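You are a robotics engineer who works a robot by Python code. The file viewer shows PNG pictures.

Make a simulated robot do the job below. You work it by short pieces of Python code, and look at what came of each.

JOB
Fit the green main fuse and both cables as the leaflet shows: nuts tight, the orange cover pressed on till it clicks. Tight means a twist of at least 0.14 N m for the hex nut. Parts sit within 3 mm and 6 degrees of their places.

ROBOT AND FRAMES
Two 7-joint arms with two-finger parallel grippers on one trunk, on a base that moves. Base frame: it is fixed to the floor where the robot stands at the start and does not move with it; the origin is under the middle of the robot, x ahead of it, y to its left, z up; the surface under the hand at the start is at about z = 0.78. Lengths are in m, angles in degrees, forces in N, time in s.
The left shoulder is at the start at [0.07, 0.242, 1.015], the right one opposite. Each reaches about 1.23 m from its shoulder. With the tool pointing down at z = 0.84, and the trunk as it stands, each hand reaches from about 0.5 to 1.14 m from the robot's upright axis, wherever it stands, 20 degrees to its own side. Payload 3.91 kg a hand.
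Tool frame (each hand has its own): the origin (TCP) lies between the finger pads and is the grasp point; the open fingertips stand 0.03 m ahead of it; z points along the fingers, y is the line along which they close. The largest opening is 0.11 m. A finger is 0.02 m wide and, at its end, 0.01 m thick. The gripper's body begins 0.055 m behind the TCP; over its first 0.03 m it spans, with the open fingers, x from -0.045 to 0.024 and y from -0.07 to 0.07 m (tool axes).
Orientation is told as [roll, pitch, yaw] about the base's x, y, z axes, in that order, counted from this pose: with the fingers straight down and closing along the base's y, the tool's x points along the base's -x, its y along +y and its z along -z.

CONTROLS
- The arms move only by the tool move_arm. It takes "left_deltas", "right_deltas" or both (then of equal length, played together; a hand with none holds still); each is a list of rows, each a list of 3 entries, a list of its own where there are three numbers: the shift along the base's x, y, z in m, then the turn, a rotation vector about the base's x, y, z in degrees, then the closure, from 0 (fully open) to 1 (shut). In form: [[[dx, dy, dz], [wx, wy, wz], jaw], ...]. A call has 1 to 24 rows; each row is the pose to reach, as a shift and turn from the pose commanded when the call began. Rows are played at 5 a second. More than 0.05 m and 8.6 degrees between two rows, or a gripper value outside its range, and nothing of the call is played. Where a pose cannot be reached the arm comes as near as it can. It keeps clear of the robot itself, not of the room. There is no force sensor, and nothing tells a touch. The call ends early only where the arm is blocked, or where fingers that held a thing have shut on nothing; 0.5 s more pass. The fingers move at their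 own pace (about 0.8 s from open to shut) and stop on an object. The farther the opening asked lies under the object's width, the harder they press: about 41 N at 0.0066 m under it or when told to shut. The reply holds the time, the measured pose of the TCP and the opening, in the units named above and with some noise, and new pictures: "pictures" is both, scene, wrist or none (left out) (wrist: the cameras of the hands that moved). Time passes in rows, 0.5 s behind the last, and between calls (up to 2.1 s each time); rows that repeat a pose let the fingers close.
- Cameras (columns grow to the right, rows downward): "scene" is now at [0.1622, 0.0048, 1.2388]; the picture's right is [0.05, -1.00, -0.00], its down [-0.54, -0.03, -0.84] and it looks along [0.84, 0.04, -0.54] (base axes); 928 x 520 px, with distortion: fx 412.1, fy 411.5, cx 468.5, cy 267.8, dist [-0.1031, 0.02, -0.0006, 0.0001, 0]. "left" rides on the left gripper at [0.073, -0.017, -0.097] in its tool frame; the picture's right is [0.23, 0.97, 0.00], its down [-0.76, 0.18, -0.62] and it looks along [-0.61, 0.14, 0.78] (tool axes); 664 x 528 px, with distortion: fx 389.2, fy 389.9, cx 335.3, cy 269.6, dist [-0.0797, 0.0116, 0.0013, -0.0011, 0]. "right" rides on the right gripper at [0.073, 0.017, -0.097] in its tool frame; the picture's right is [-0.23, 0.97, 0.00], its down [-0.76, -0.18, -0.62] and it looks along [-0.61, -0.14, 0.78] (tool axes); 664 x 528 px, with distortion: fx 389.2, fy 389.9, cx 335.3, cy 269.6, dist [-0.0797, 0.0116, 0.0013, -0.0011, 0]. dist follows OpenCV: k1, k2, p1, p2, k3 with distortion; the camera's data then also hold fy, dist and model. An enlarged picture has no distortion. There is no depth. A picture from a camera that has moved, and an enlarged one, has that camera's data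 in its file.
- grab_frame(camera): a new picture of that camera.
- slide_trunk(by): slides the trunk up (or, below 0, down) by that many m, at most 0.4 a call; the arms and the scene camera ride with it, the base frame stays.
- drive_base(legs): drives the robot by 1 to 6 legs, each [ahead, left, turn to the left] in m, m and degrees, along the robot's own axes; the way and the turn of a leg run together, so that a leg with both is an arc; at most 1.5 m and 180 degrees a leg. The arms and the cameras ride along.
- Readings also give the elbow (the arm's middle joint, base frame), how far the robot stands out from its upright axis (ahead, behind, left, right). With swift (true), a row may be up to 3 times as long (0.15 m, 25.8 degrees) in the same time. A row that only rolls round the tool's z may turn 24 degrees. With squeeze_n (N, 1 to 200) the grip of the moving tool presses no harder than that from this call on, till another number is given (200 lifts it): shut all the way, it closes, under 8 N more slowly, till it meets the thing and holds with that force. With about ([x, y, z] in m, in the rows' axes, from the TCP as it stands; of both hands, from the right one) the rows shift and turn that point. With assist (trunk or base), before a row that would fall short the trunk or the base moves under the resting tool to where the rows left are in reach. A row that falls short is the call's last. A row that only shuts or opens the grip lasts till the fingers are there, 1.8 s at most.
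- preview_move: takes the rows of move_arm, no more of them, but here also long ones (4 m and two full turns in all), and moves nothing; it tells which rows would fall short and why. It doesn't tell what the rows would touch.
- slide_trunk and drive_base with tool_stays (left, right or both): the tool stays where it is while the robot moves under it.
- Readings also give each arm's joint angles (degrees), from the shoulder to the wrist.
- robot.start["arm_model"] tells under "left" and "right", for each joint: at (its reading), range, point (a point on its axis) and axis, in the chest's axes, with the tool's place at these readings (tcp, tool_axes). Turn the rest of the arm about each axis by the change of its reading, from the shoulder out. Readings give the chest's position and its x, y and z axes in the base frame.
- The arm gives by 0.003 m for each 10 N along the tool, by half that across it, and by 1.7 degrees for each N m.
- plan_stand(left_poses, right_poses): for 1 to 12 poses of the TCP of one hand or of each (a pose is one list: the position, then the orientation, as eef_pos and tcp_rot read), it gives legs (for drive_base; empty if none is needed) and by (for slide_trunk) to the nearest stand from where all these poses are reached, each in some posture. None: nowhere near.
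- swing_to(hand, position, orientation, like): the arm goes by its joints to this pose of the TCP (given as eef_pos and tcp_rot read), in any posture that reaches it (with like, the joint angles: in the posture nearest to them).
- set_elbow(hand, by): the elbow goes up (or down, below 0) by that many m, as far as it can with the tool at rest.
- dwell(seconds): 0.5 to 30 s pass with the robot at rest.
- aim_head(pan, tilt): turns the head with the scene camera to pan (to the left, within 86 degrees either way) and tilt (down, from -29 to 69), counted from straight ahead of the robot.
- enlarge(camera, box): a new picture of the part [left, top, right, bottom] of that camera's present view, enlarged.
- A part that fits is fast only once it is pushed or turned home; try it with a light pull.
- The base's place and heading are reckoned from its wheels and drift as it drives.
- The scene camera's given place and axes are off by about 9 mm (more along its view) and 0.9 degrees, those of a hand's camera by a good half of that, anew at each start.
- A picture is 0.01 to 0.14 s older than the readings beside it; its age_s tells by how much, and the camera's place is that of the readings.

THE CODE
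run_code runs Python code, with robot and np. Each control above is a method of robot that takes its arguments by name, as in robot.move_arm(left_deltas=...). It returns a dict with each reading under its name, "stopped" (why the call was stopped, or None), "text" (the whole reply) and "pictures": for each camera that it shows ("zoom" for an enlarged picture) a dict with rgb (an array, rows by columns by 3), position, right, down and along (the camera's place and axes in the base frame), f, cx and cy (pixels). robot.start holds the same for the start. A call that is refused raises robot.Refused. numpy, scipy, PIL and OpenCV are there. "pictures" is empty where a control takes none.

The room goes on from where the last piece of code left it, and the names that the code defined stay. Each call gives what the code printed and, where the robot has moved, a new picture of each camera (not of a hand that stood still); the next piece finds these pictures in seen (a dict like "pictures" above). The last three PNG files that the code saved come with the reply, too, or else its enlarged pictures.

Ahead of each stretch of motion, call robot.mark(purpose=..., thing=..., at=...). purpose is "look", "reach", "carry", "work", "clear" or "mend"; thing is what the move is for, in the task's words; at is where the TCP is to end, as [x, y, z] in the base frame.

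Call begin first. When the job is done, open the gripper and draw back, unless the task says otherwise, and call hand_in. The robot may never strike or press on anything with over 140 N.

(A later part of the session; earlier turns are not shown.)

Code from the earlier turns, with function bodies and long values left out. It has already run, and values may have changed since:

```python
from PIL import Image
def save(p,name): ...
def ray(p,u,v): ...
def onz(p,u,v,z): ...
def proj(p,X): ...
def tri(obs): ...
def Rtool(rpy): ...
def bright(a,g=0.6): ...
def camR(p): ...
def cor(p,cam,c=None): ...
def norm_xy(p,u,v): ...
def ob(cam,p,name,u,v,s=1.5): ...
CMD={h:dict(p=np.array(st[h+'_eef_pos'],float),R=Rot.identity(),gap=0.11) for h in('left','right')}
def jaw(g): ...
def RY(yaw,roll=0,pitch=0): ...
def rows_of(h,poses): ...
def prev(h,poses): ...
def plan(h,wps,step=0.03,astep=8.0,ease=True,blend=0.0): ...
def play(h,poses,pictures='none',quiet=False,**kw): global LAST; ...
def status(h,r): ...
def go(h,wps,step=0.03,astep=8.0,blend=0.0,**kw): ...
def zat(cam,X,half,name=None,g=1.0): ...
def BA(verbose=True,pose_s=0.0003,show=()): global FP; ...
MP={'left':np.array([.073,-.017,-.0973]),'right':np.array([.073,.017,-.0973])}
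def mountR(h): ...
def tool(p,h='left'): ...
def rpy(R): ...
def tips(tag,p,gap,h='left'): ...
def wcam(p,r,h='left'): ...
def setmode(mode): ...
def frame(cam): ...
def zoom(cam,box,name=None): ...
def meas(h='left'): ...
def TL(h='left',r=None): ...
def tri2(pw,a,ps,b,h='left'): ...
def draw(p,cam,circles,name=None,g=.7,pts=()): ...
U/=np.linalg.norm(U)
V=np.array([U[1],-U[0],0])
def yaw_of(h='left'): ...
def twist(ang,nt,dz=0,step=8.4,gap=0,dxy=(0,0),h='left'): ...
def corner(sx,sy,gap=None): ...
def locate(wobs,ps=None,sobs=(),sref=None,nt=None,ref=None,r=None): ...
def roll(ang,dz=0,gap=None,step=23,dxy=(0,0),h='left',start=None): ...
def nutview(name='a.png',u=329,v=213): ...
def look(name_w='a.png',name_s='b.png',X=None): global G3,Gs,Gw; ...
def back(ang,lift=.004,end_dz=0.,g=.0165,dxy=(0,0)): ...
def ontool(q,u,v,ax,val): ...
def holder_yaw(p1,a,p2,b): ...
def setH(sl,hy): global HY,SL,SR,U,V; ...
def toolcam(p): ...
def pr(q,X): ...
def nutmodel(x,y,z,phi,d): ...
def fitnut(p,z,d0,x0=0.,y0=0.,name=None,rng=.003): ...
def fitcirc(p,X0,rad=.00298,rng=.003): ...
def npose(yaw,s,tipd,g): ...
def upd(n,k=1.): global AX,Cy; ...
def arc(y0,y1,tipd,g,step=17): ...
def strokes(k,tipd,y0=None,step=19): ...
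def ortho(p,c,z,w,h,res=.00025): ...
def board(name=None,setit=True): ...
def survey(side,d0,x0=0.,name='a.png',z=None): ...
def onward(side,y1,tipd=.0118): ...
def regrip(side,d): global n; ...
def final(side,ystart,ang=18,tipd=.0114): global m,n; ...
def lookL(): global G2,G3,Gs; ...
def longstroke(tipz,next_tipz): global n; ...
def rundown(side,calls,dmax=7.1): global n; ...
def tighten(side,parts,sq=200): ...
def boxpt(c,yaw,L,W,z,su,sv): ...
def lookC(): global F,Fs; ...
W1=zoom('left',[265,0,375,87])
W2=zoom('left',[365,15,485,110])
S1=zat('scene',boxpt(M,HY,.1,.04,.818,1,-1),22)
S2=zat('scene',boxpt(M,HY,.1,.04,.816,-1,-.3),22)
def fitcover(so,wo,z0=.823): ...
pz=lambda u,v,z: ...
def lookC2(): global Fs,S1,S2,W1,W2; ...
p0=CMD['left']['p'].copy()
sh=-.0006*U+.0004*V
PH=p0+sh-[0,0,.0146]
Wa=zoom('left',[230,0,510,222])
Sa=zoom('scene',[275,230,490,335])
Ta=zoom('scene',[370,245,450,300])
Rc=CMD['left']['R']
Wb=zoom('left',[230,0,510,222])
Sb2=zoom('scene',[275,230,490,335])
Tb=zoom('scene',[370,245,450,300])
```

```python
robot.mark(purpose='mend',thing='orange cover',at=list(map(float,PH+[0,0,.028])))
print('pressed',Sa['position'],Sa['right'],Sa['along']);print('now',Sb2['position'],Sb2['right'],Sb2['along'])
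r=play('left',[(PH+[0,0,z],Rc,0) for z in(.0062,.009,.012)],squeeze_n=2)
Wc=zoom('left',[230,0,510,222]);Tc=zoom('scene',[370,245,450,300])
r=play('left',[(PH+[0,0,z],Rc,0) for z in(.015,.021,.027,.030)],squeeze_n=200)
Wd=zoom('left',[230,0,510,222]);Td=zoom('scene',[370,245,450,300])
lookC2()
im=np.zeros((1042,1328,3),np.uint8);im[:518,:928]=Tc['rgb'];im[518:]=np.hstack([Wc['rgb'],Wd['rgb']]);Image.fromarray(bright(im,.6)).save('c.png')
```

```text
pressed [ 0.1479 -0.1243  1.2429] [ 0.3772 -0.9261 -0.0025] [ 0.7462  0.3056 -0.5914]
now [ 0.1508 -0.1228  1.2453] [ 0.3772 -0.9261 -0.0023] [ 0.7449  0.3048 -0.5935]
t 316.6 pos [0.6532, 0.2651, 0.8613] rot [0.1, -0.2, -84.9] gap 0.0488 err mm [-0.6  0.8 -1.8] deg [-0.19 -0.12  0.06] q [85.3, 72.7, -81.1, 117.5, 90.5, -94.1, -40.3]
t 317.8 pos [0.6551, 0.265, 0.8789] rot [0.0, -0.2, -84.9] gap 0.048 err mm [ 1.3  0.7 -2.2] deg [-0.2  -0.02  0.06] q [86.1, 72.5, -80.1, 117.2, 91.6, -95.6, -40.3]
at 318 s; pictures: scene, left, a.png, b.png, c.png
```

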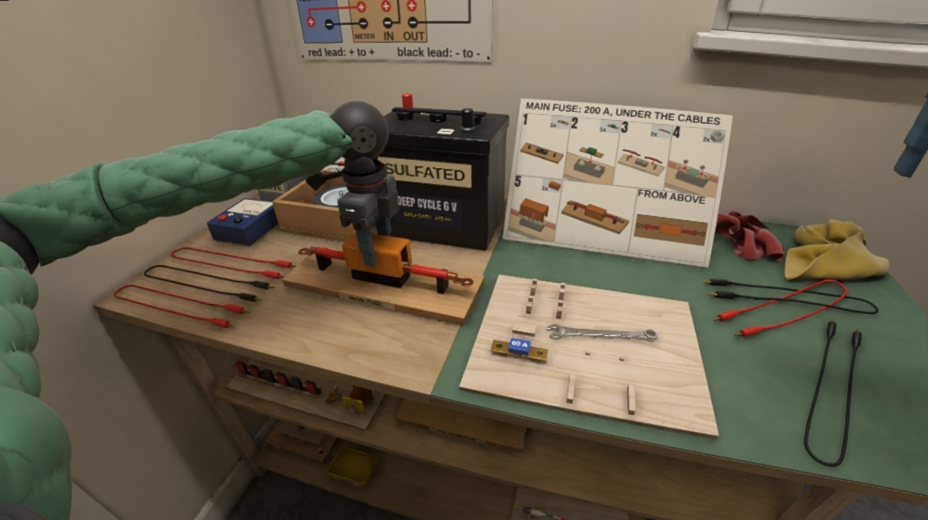

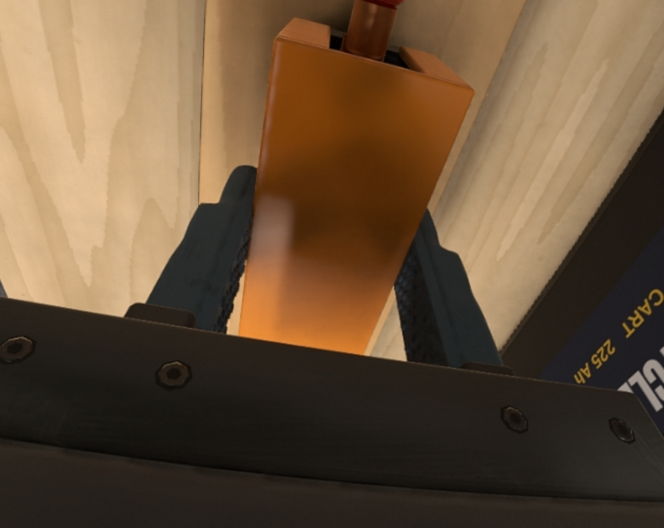

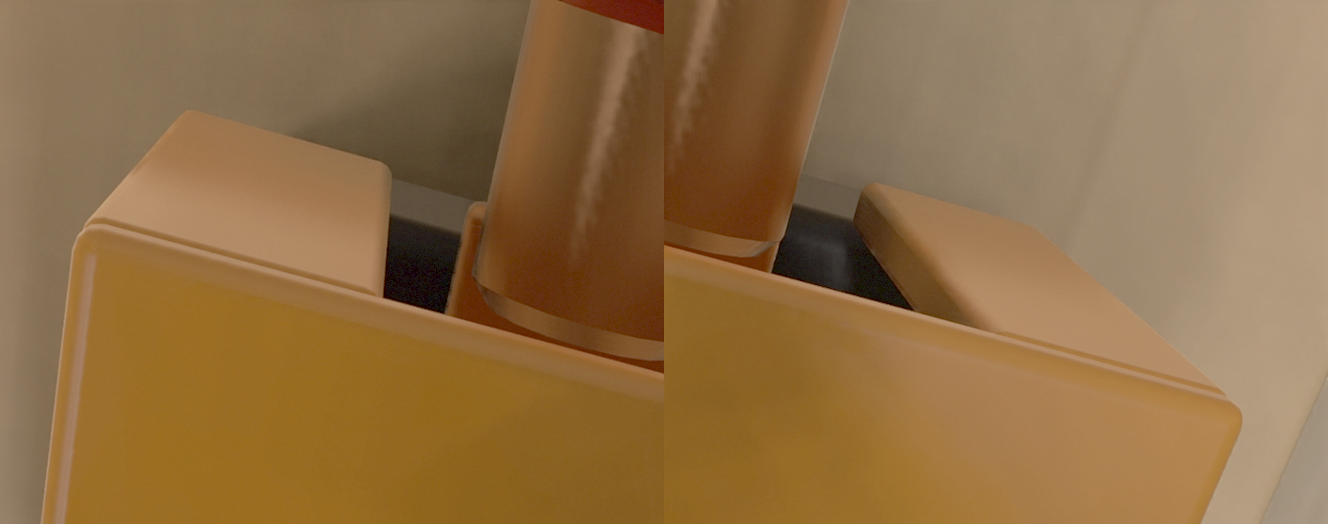

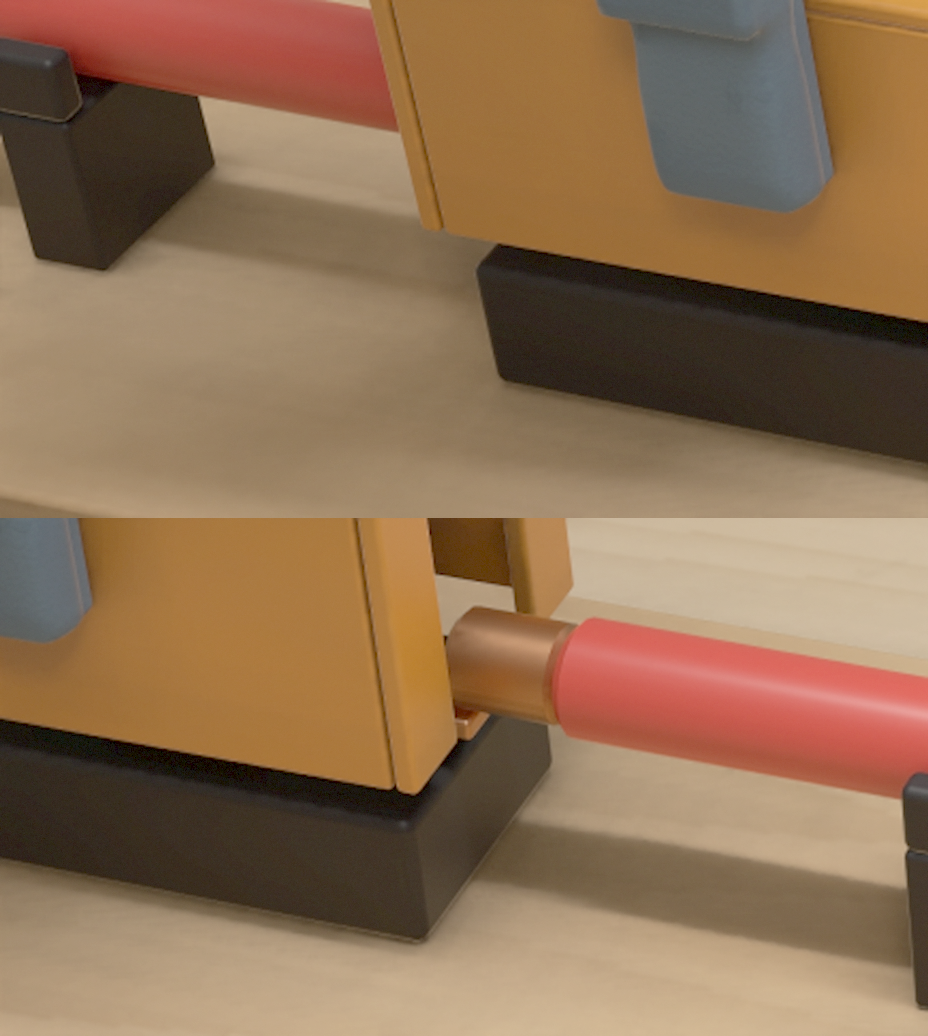

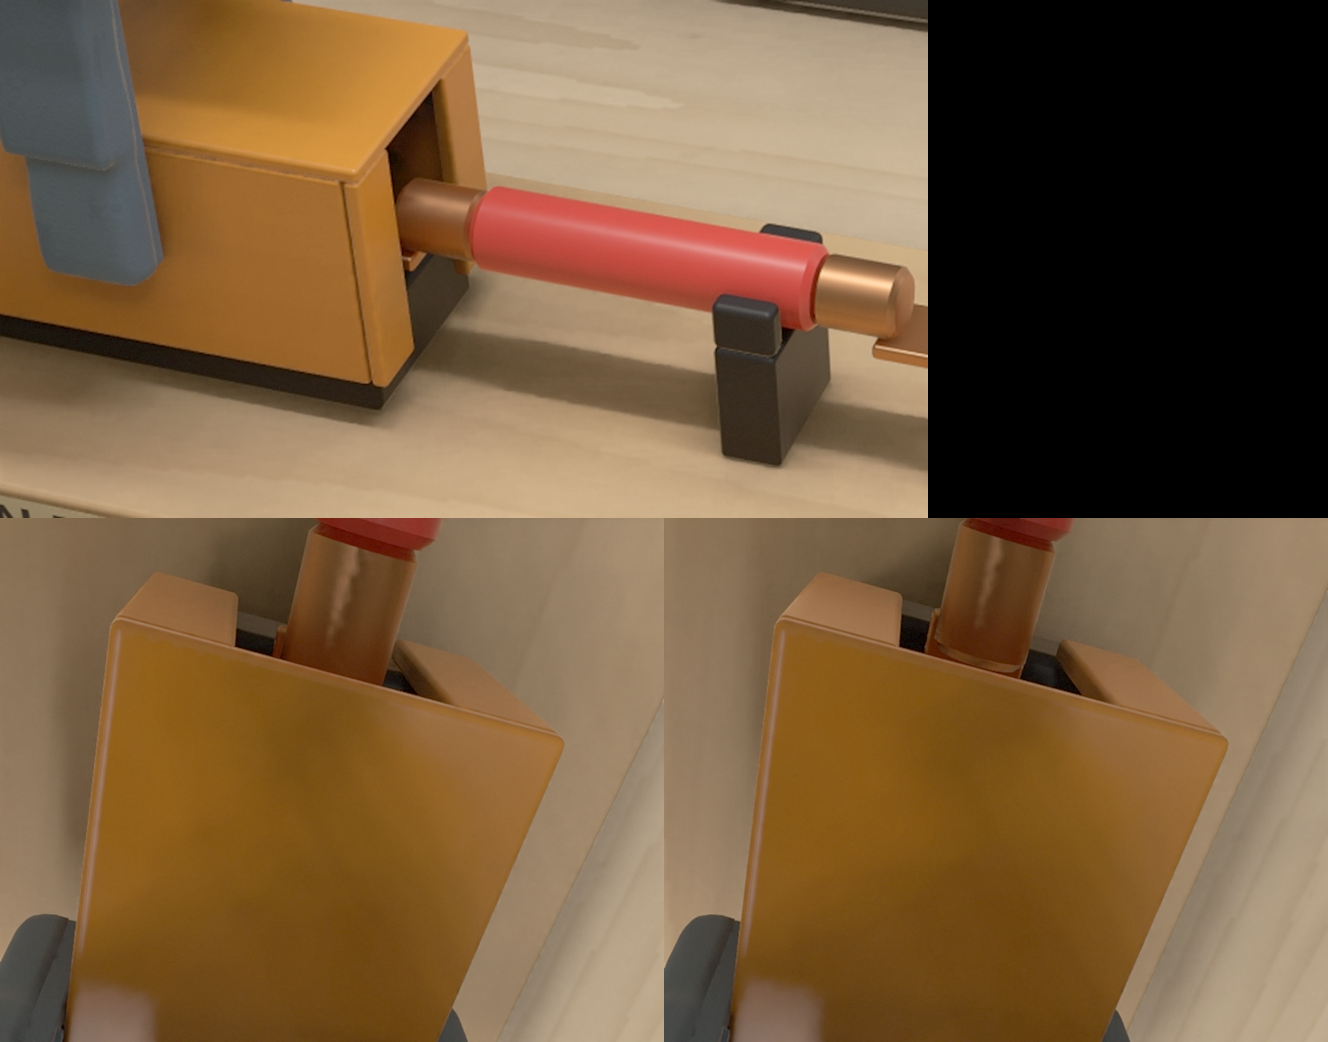

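```python
d,dy,zc_=fitcover([('c',S1,1,-1,0,424,227),('b',S1,1,-1,0,501,381),('c',S2,-1,-1,0,413,277),('c',S2,-1,1,0,575,71),('b',S2,-1,-1,0,423,424),('b',S2,-1,1,0,552,247)],
 [('c',W1,1,-1,0,186,109),('c',W1,1,-1,1,76,228),('b',W1,1,-1,0,262,143),('c',W2,1,1,0,372,229),('c',W2,1,1,1,581,415),('b',W2,1,1,0,222,196)],.827)
robot.mark(purpose='work',thing='orange cover',at=list(map(float,PH)))
r=play('left',[(PH+[0,0,z],Rc,0) for z in(.026,.0225,.020,.018,.0155)])
lookC2()
```

```text
block-cover mm [-0.49 -0.07  0.  ] U,V -0.03 -0.49 dyaw 0.15 bottom z 0.8266 tilt mm -0.15 size [0.1064 0.0486 0.0488] cam [-0.0002 -0.0002  0.0002]
[-0.9 -0.3 -1.5 -0.5  1.3  1.3 -0.8 -1.3  0.7  0.7  1.1 -0.5 -0.5 -2.5
  1.4  1.2 -1.7 -1.1 -0.7 -1.1 -0.7  1.3  1.7  1.1 -1.1  1.9 -0.5 -0.1
 -0.2  0.1 -0.3]
t 319.1 pos [0.654, 0.2662, 0.8655] rot [0.0, -0.2, -84.9] gap 0.048 err mm [ 0.2  1.9 -1.1] deg [-0.2  -0.02  0.06] q [85.1, 72.6, -80.4, 117.3, 90.7, -94.5, -40.4]
at 319 s; pictures: scene, left, a.png, b.png, c.png
```

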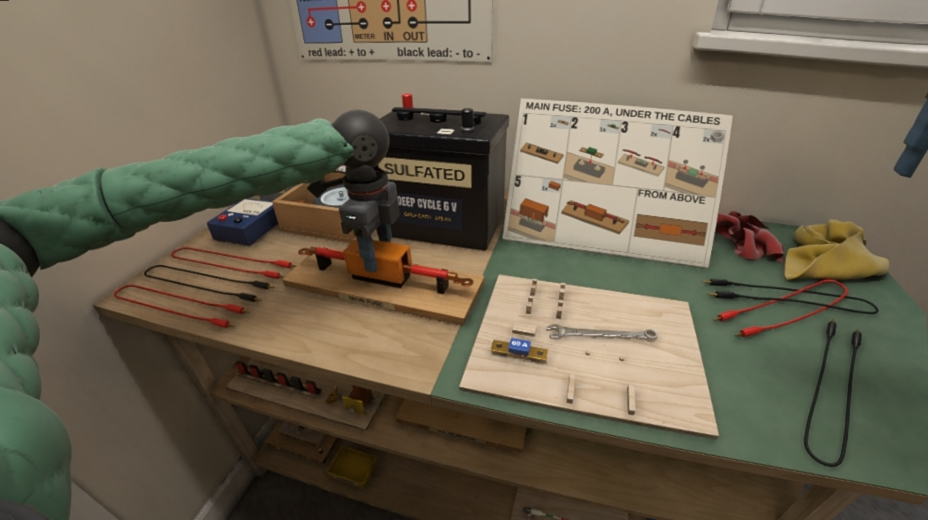

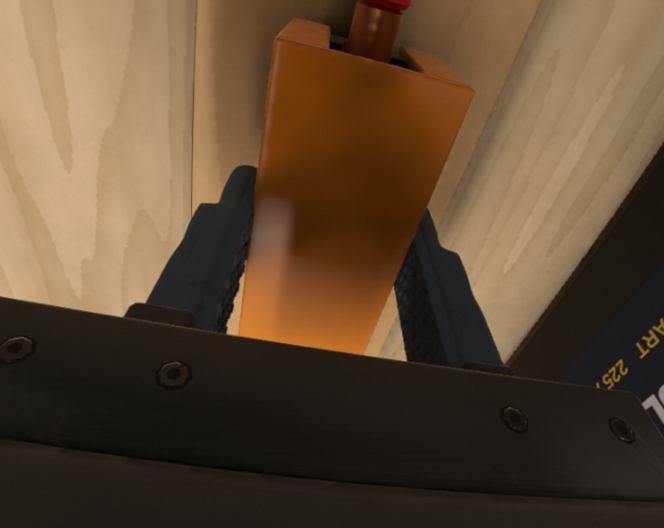

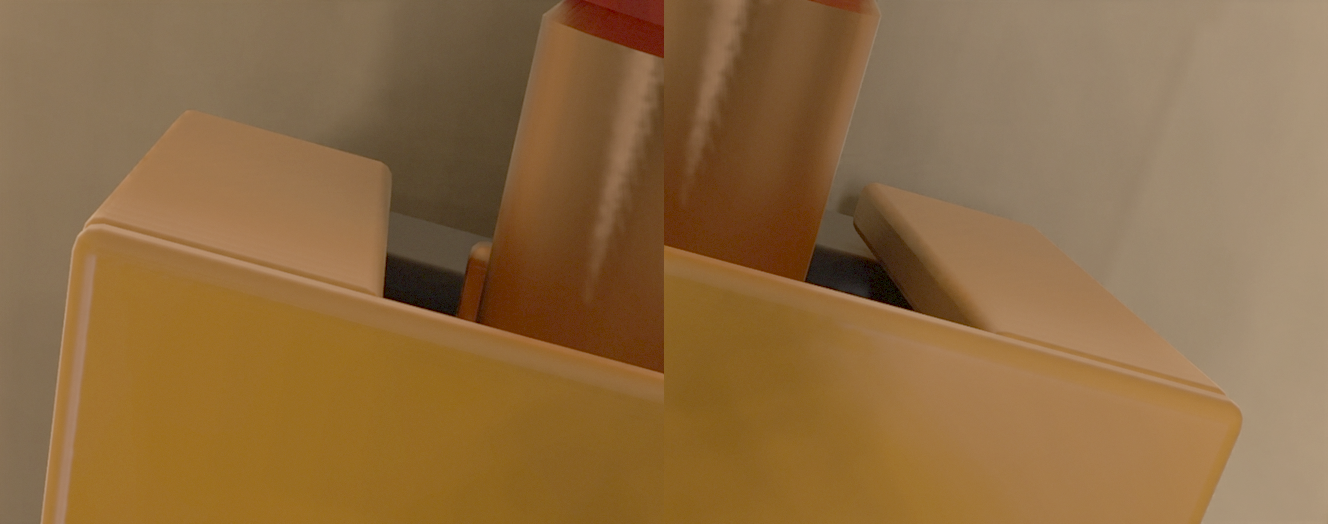

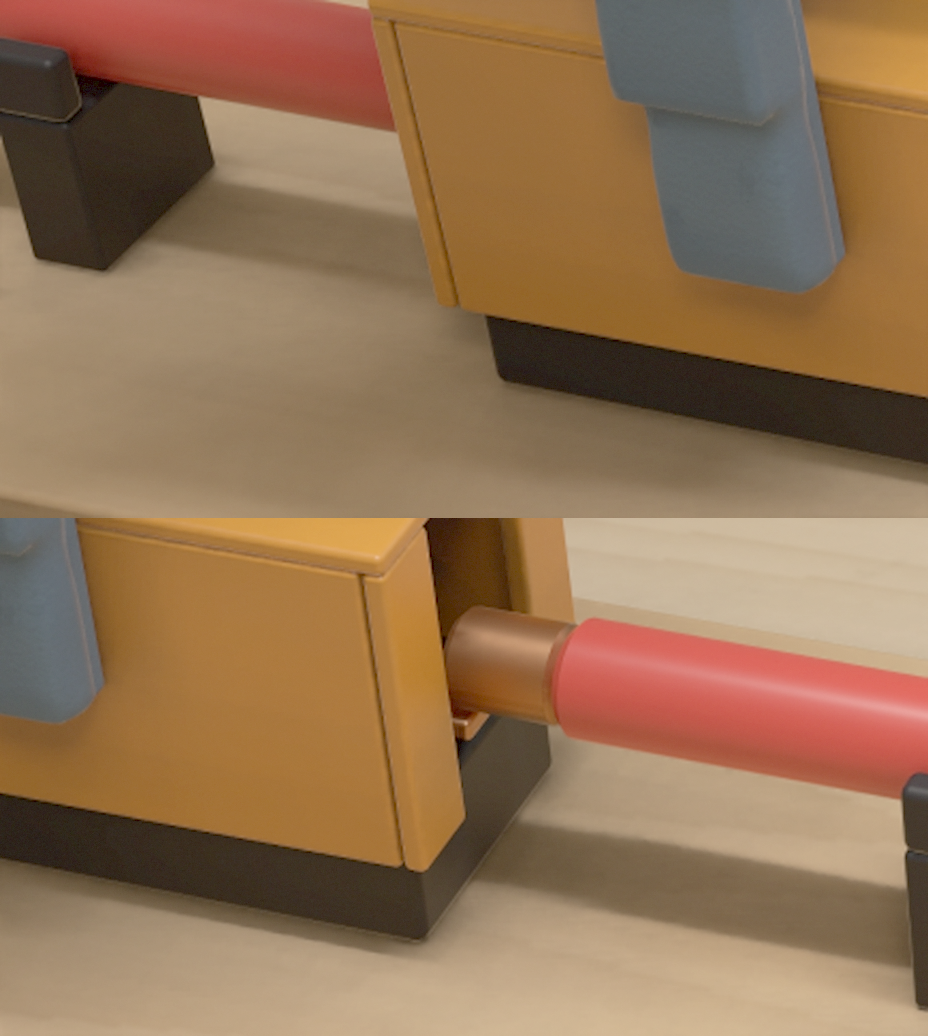

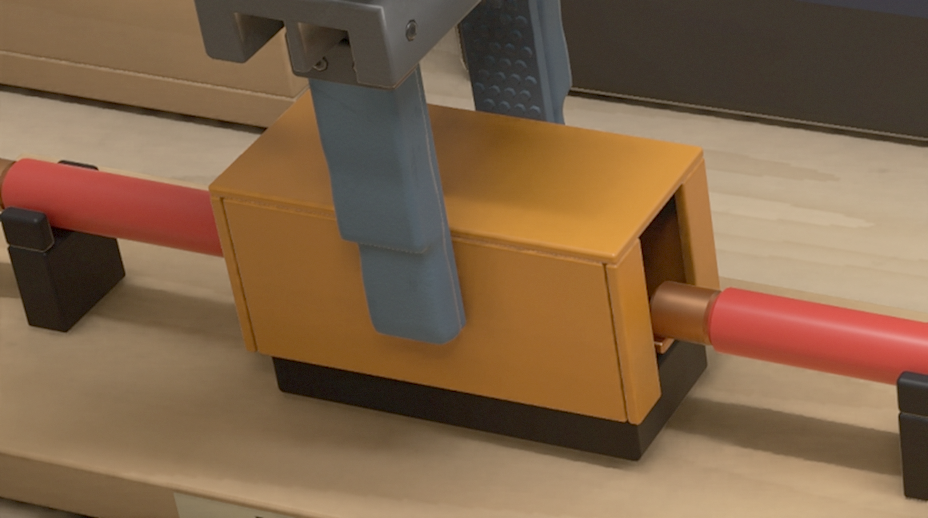

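```python
print(CMD['left'], PH)
lookC2()
```

```text
{'p': array([0.6538, 0.2643, 0.8666]), 'R': Rotation.from_matrix(array([[ 0.0879,  0.9961,  0.    ],
                            [-0.9961,  0.0879, -0.    ],
                            [-0.    ,  0.    ,  1.    ]])), 'gap': 0} [0.6538 0.2643 0.8511]
at 319 s; pictures: a.png, b.png, c.png
```

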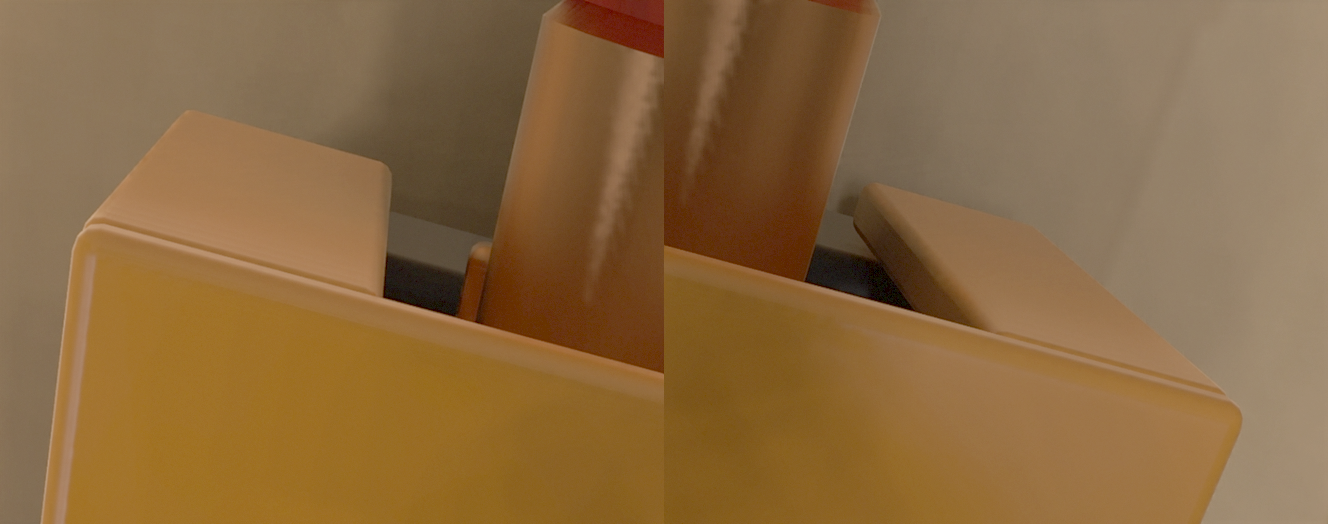

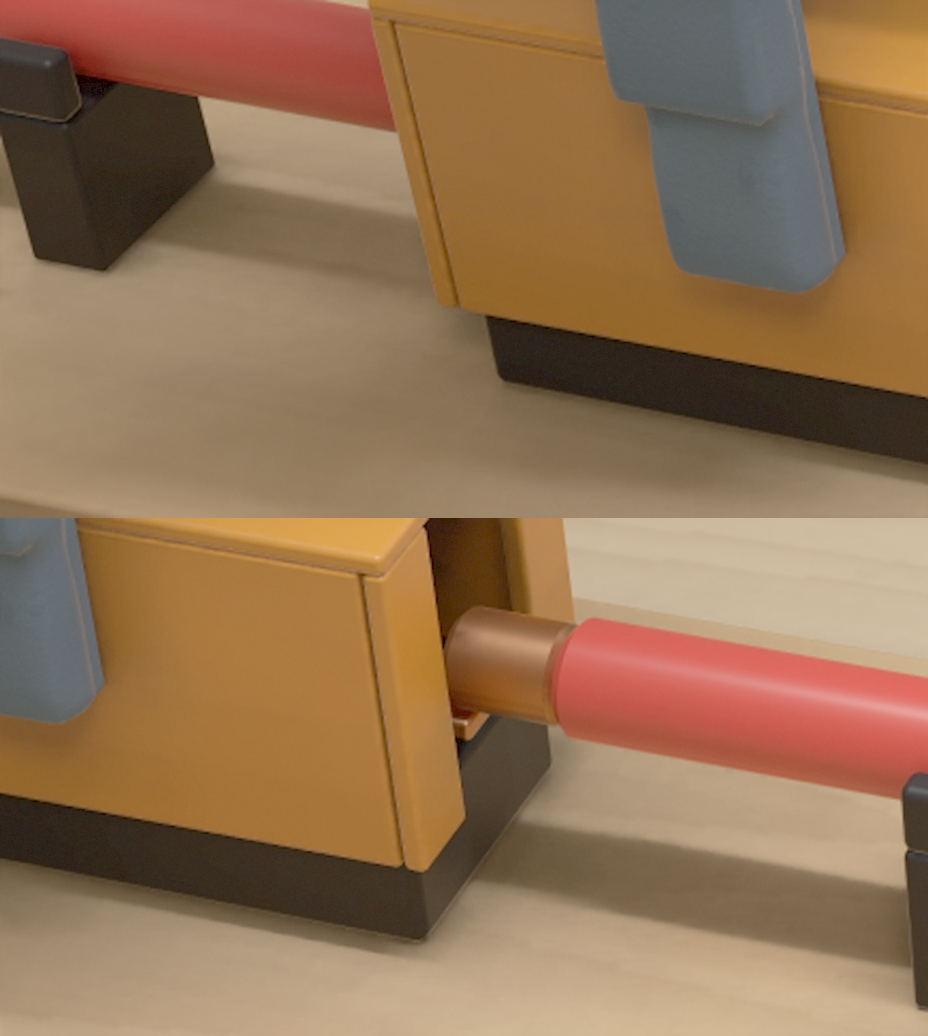

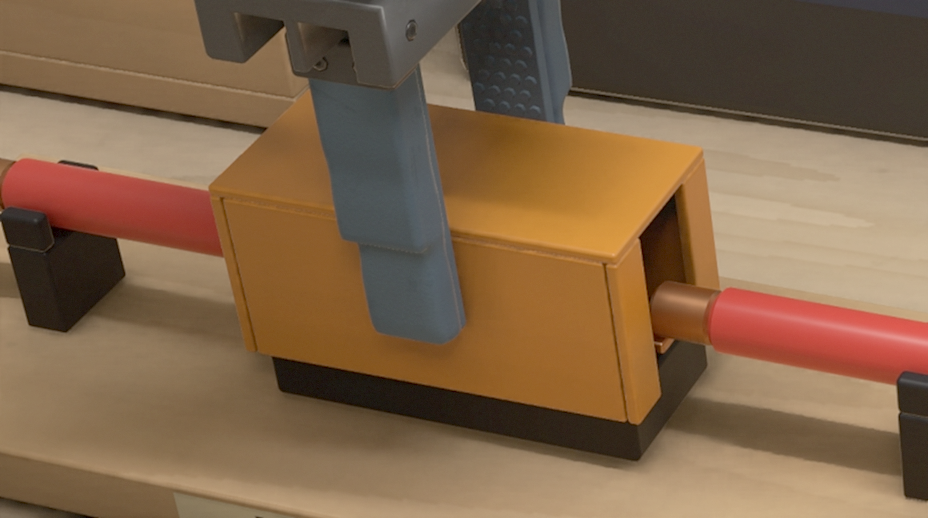

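```python
robot.mark(purpose='work',thing='orange cover',at=list(map(float,PH)))
r=play('left',[(PH+[0,0,z],Rc,0) for z in(.011,.007,.003,0,-.004,-.007,-.010,-.010)],squeeze_n=200)
print(np.array(r['left_eef_pos'])-PH, r['left_tcp_rot'])
lookC2()
```

```text
t 320.7 pos [0.6539, 0.2662, 0.851] rot [-0.1, 0.2, -84.9] gap 0.048 err mm [0.1 1.9 9.9] deg [0.19 0.12 0.06] q [83.7, 72.6, -80.7, 117.2, 89.5, -93.6, -40.5]
[ 0.0001  0.0019 -0.0001] [-0.1, 0.2, -84.9]
at 321 s; pictures: scene, left, a.png, b.png, c.png
```

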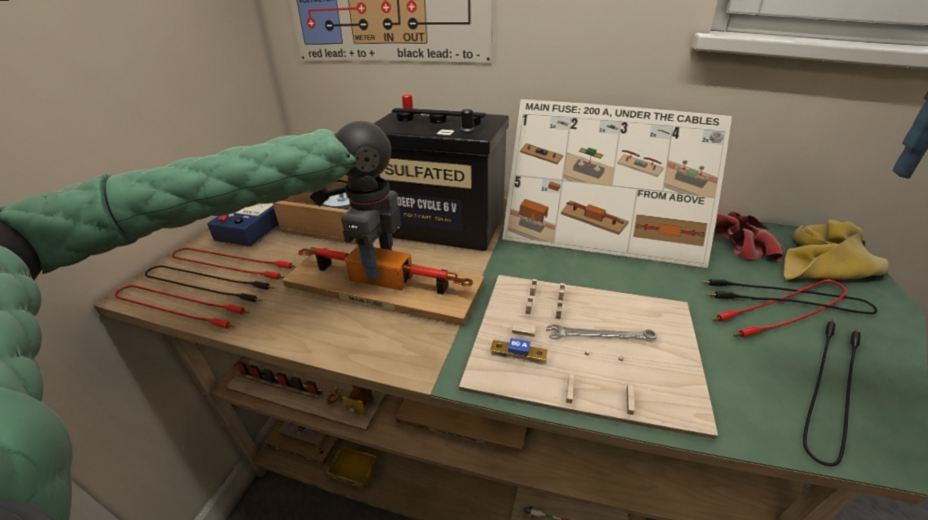

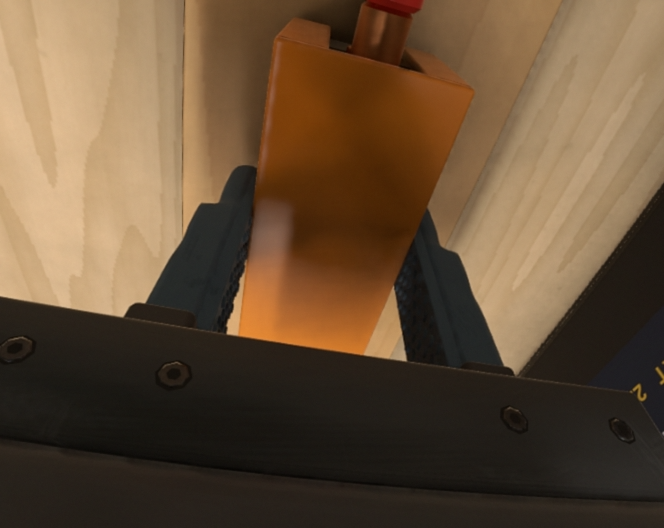

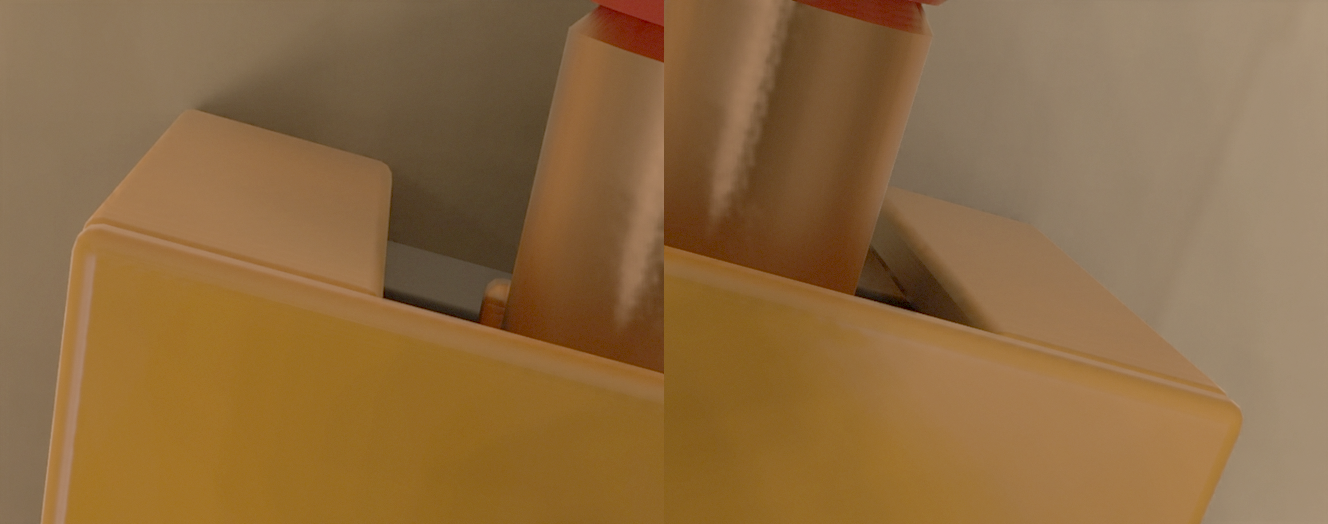

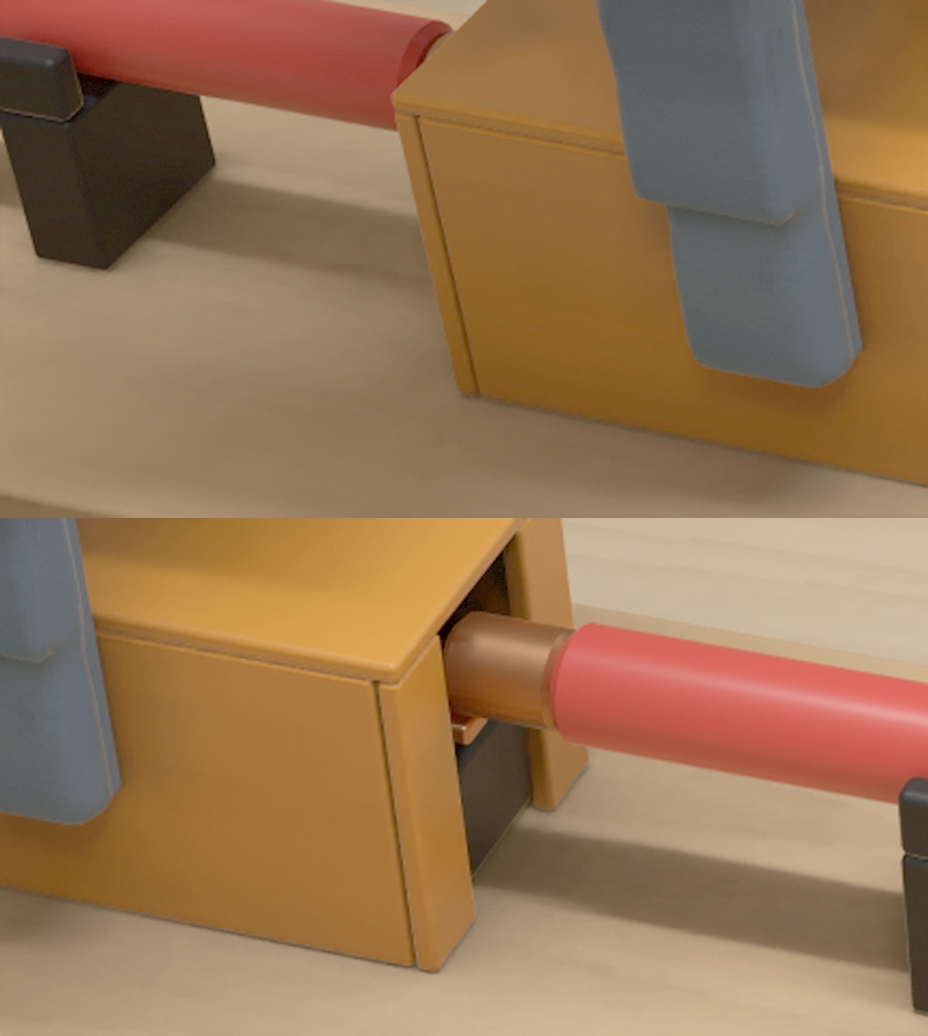

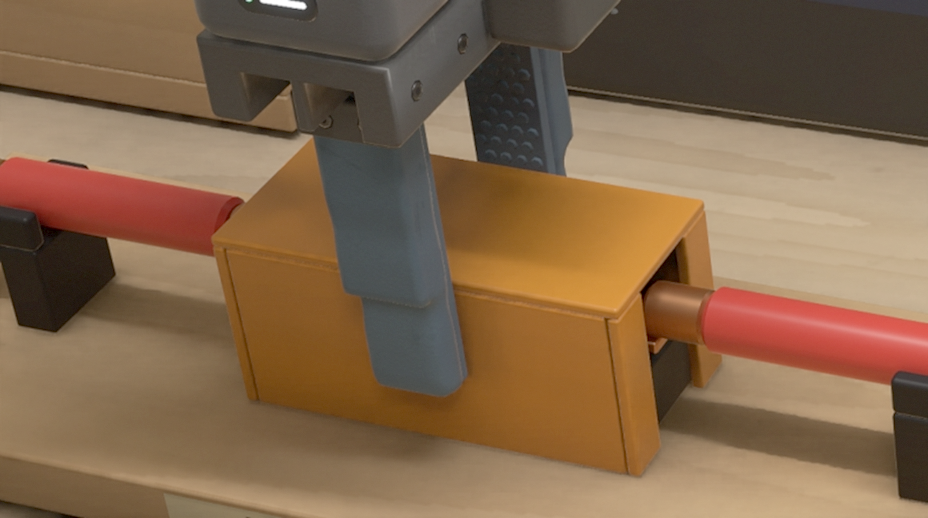

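```python
robot.mark(purpose='work',thing='orange cover',at=list(map(float,PH+[0,0,.007])))
r=play('left',[(PH+[0,0,z],Rc,0) for z in(-.005,-.001,0.0)],squeeze_n=200)
print(np.array(r['left_eef_pos'])-PH)
A0=zoom('scene',[335,240,435,300]);B0=zoom('left',[230,0,510,222])
r=play('left',[(PH+[0,0,z],Rc,0) for z in(0,0,0,.002,.004,.006,.007)],squeeze_n=2)
print(np.array(r['left_eef_pos'])-PH)
A1=zoom('scene',[335,240,435,300]);B1=zoom('left',[230,0,510,222])
Image.fromarray(bright(np.vstack([A0['rgb'],A1['rgb']]),.6)).save('a.png')
Image.fromarray(bright(np.hstack([B0['rgb'],B1['rgb']]),.6)).save('b.png')
```

```text
t 321.6 pos [0.654, 0.2662, 0.851] rot [-0.1, 0.2, -84.9] gap 0.048 err mm [ 0.2  1.9 -0.1] deg [0.19 0.12 0.06] q [86.5, 72.6, -83.3, 117.4, 90.2, -93.3, -40.3]
[ 0.0002  0.0019 -0.0001]
t 323.3 pos [0.6538, 0.2647, 0.8589] rot [-0.2, 0.3, -84.9] gap 0.049 err mm [0.  0.4 0.8] deg [0.28 0.23 0.06] q [86.8, 72.5, -82.9, 117.4, 90.6, -93.9, -40.2]
[0.     0.0004 0.0078]
at 323 s; pictures: scene, left, a.png, b.png
```

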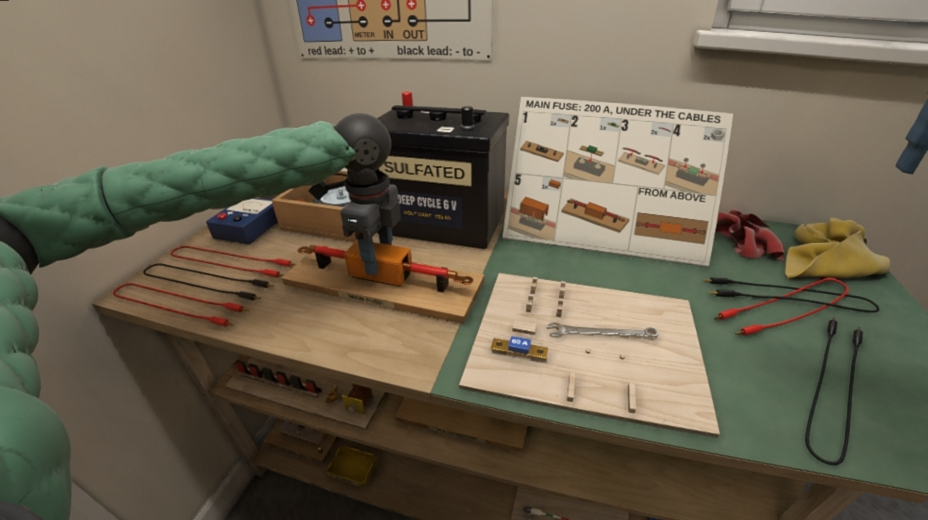

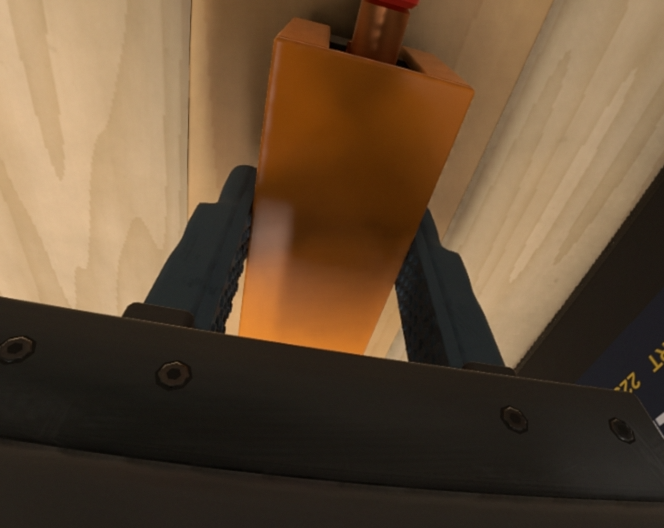

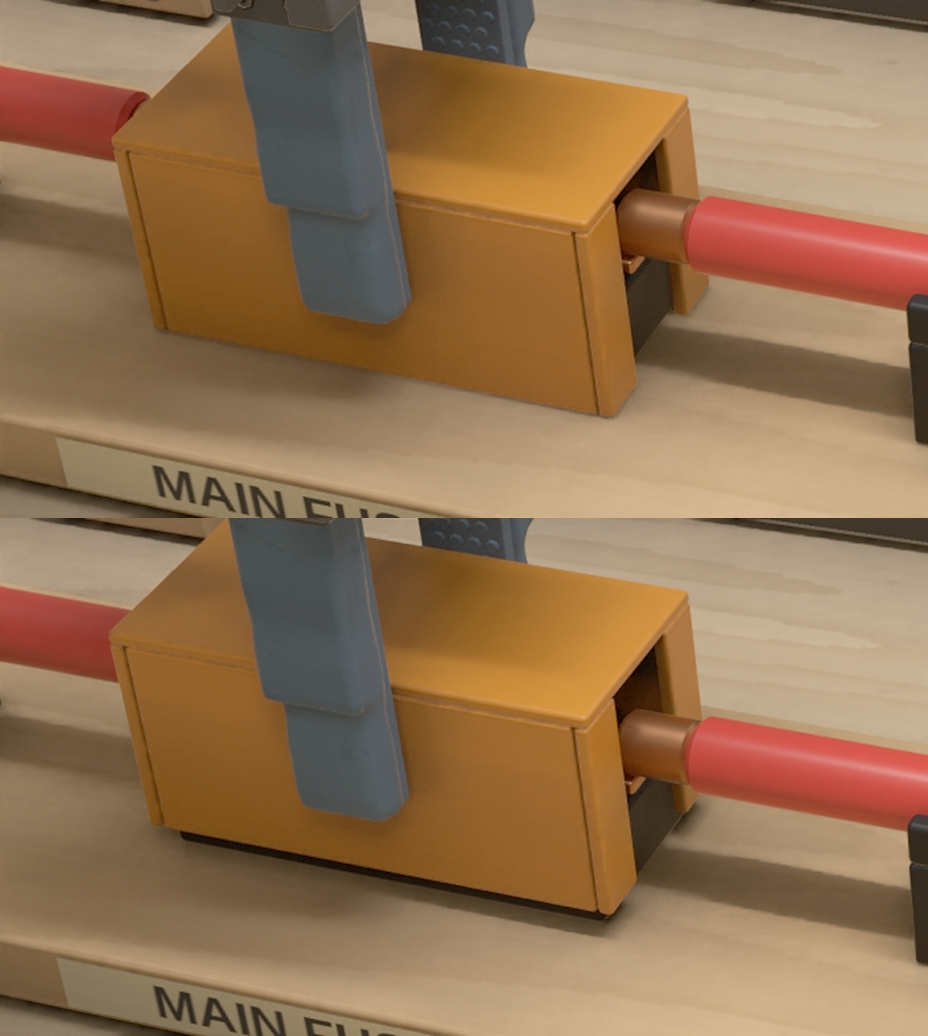

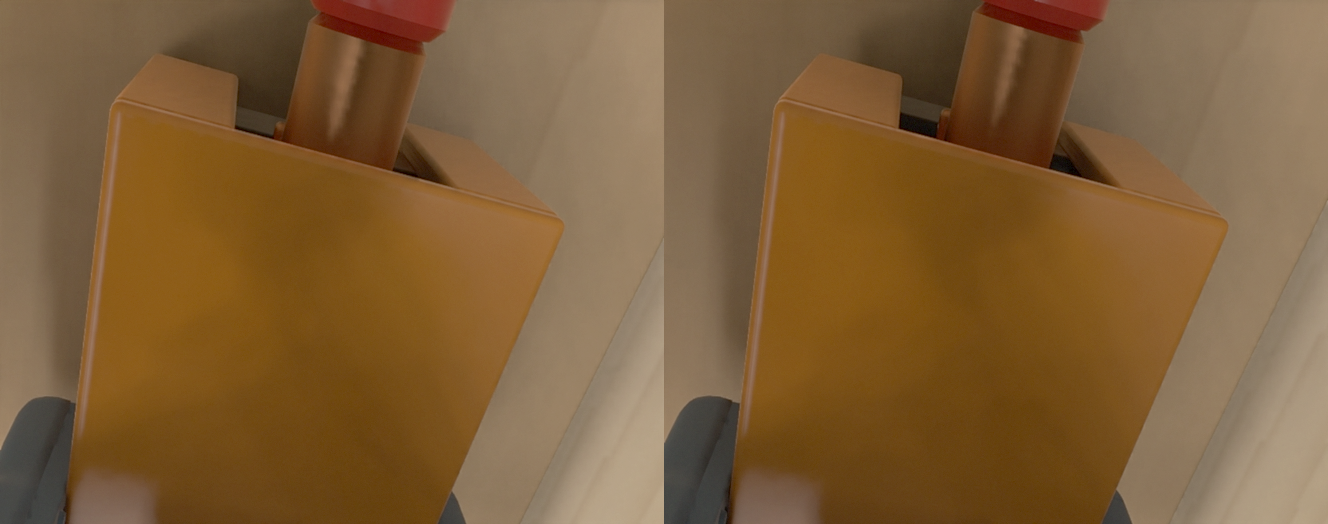

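```python
print(r['text'])
ref=np.array(B0['position'])
for k,v in list(globals().items()):
    if isinstance(v,dict):
        if 'position' in v and 'rgb' in v:
            d=np.array(v['position'])-ref
            if np.linalg.norm(d)<0.06: print('pic',k,np.round(d*1000,1))
        elif 'left_eef_pos' in v:
            print('res',k,v.get('time'),np.round((np.array(v['left_eef_pos'])-PH)*1000,1))
print([k for k in r.keys()])
```

```text
clock: 323.3
left_eef_pos: [0.6538, 0.2647, 0.8589]
left_tcp_rot: [-0.2, 0.3, -84.9]
left_finger_gap: 0.049
left_joint angles: [86.8, 72.5, -82.9, 117.4, 90.6, -93.9, -40.2]
left_elbow: [0.2665, 0.5854, 1.0177]
right_eef_pos: [0.6808, -0.4553, 1.1292]
right_tcp_rot: [-0.1, 0.1, 0.1]
right_finger_gap: 0.1098
right_joint angles: [102.0, 54.3, -71.1, 107.9, -73.6, 114.4, -121.6]
right_elbow: [0.4051, -0.8207, 1.1064]
left joints allow a turn about the tool's z of: [130.0, -210.0]
trunk travel left (down, up): [-0.471, 0.469]
robot x, y, heading: [-0.0004, -0.1596, -0.0]
stands out: [0.744, 0.27, 0.834, 0.752]
chest position: [0.0087, -0.1601, 1.0236]
chest axes: [[1.0, 0.0012, -0.0082], [-0.0012, 1.0, -0.001], [0.0082, 0.001, 1.0]]
head pan, tilt: [22.1, 35.9]
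res r None [0.  0.4 7.8]
res st None [133.9  67.2 209.9]
res LAST None [0.  0.4 7.8]
res A_r None [ 14.8 -13.2 120.3]
res B_r None [  -0.7 -229.3   34.7]
res r_ None [  -0.7 -229.3   34.7]
res C_r None [  -5.9 -226.1  -28.3]
res C1_r None [  -5.5 -227.8  -29.8]
res D_r None [-4.4  0.  31.3]
pic D [-6.9 -2.5 31.2]
pic D2 [-6.9 -2.5 31.2]
pic E2 [-3.6 -0.4  2.8]
pic E3 [-2.6 -0.7 24.2]
pic F [-0.1 -4.5 23.6]
pic W2 [-0.1  0.   0. ]
pic Gprev [  0.4 -37.2  20.9]
pic W1 [-0.1  0.   0. ]
pic Wa [-1.3 -2.2  0.4]
pic Wb [-0.1 -1.3  3.7]
pic Wc [-1.2 -0.5  9.7]
pic Wd [ 0.9 -0.5 27.4]
pic B0 [0. 0. 0.]
pic B1 [-0.  -1.7  8.1]
['stopped', 'text', 'clock', 'left_eef_pos', 'left_tcp_rot', 'left_finger_gap', 'left_joint angles', 'left_elbow', 'right_eef_pos', 'right_tcp_rot', 'right_finger_gap', 'right_joint angles', 'right_elbow', "left joints allow a turn about the tool's z of", 'trunk travel left (down, up)', 'robot x, y, heading', 'stands out', 'chest position', 'chest axes', 'head pan, tilt', 'pictures']
at 323 s; pictures: none, as the robot has not moved
```

```python
print([ (k,globals()[k]['rgb'].shape,round(globals()[k]['f']),round(globals()[k]['cx']),round(globals()[k]['cy'])) for k in ('Wa','Wb','Wc','Wd','B0','B1')])
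Image.fromarray(bright(np.vstack([np.hstack([Wa['rgb'],Wb['rgb']]),np.hstack([Wc['rgb'],Wd['rgb']])]),.6)).save('a.png')
for k in ('Wa','Wb','Wc','Wd','W1','B0','B1'):
    v=globals()[k]
    Rcam=np.array([v['right'],v['down'],v['along']]).T
    R=Rcam@mountR('left').T
    P=v['position']-R@MP['left']
    print(k,np.round((P-PH)*1000,1),[ (kk,v[kk]) for kk in v if kk not in('rgb','position','right','down','along','f','cx','cy')])
sc=[k for k,v in globals().items() if isinstance(v,dict) and 'position' in v and 'rgb' in v and v['position'][2]>1.15 and v['position'][0]<.3]
print([(k,np.round(globals()[k]['position'],4).tolist()) for k in sc])
```

```text
[('Wa', (524, 664, 3), 855, 249, 628), ('Wb', (524, 664, 3), 855, 249, 628), ('Wc', (524, 664, 3), 855, 249, 628), ('Wd', (524, 664, 3), 855, 249, 628), ('B0', (524, 664, 3), 855, 249, 628), ('B1', (524, 664, 3), 855, 249, 628)]
Wa [-1.  -0.4  0.4] [('age_s', 0.136)]
Wb [0.6 0.3 3.9] [('age_s', 0.131)]
Wc [-0.6  0.8 10.2] [('age_s', 0.112)]
Wd [ 1.3  0.7 27.8] [('age_s', 0.126)]
W1 [ 0.1  1.9 -0.1] [('age_s', 0.135)]
B0 [ 0.2  1.9 -0.1] [('age_s', 0.116)]
B1 [0.  0.4 7.8] [('age_s', 0.128)]
[('zh', [0.1622, 0.0048, 1.2388]), ('zf', [0.1622, 0.0048, 1.2388]), ('zc', [0.1622, 0.0048, 1.2388]), ('zd', [0.1622, 0.0048, 1.2388]), ('zo', [0.1622, 0.0048, 1.2388]), ('zs1', [0.1622, 0.0048, 1.2388]), ('zs2', [0.1622, 0.0048, 1.2388]), ('zsb', [0.1622, 0.0048, 1.2388]), ('A_s', [0.1614, 0.0047, 1.2385]), ('A_ssR', [0.1614, 0.0047, 1.2385]), ('A_ssL', [0.1614, 0.0047, 1.2385]), ('A_f', [0.1614, 0.0047, 1.2385]), ('B_zh', [0.1623, 0.0029, 1.2389]), ('B_sf', [0.1623, 0.0029, 1.2389]), ('C0s', [0.1623, 0.003, 1.2398]), ('C1s', [0.1623, 0.0029, 1.2397]), ('Ds', [0.1613, 0.0048, 1.2358]), ('Es', [0.1608, 0.0048, 1.236]), ('Fs', [0.1487,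 -0.1242, 1.246]), ('Fh', [0.1513, -0.1248, 1.243]), ('G0s', [0.1628, 0.0006, 1.243]), ('Gs', [0.1503, -0.1227, 1.2427]), ('Gs2', [0.1501, -0.1224, 1.2372]), ('W', [0.1087, 0.089, 1.248]), ('H1', [0.1504, -0.1226, 1.2371]), ('H2', [0.1504, -0.1226, 1.2371]), ('H3', [0.1504, -0.1226, 1.2371]), ('H4', [0.1504, -0.1226, 1.2371]), ('N2s', [0.1501, -0.1224, 1.2372]), ('Gs4', [0.1507, -0.1225, 1.2418]), ('qs', [0.1632, -0.1192, 1.2472]), ('Sb', [0.1508, -0.1229, 1.2431]), ('qb', [0.1632, -0.1192, 1.2472]), ('K1', [0.1507, -0.1227, 1.2445]), ('K2', [0.1507, -0.1227, 1.2445]), ('S1', [0.1487, -0.1242, 1.246]), ('S2', [0.1487, -0.1242, 1.246]), ('Sa', [0.1479, -0.1243, 1.2429]), ('Ta', [0.1479, -0.1243, 1.2429]), ('Sb2', [0.1508, -0.1228, 1.2453]), ('Tb', [0.1508, -0.1228, 1.2453]), ('Tc', [0.1508, -0.1228, 1.2453]), ('Td', [0.1506, -0.1229, 1.2453]), ('A0', [0.1502, -0.1226, 1.2413]), ('A1', [0.1506, -0.1227, 1.2416])]
at 323 s; pictures: a.png
```

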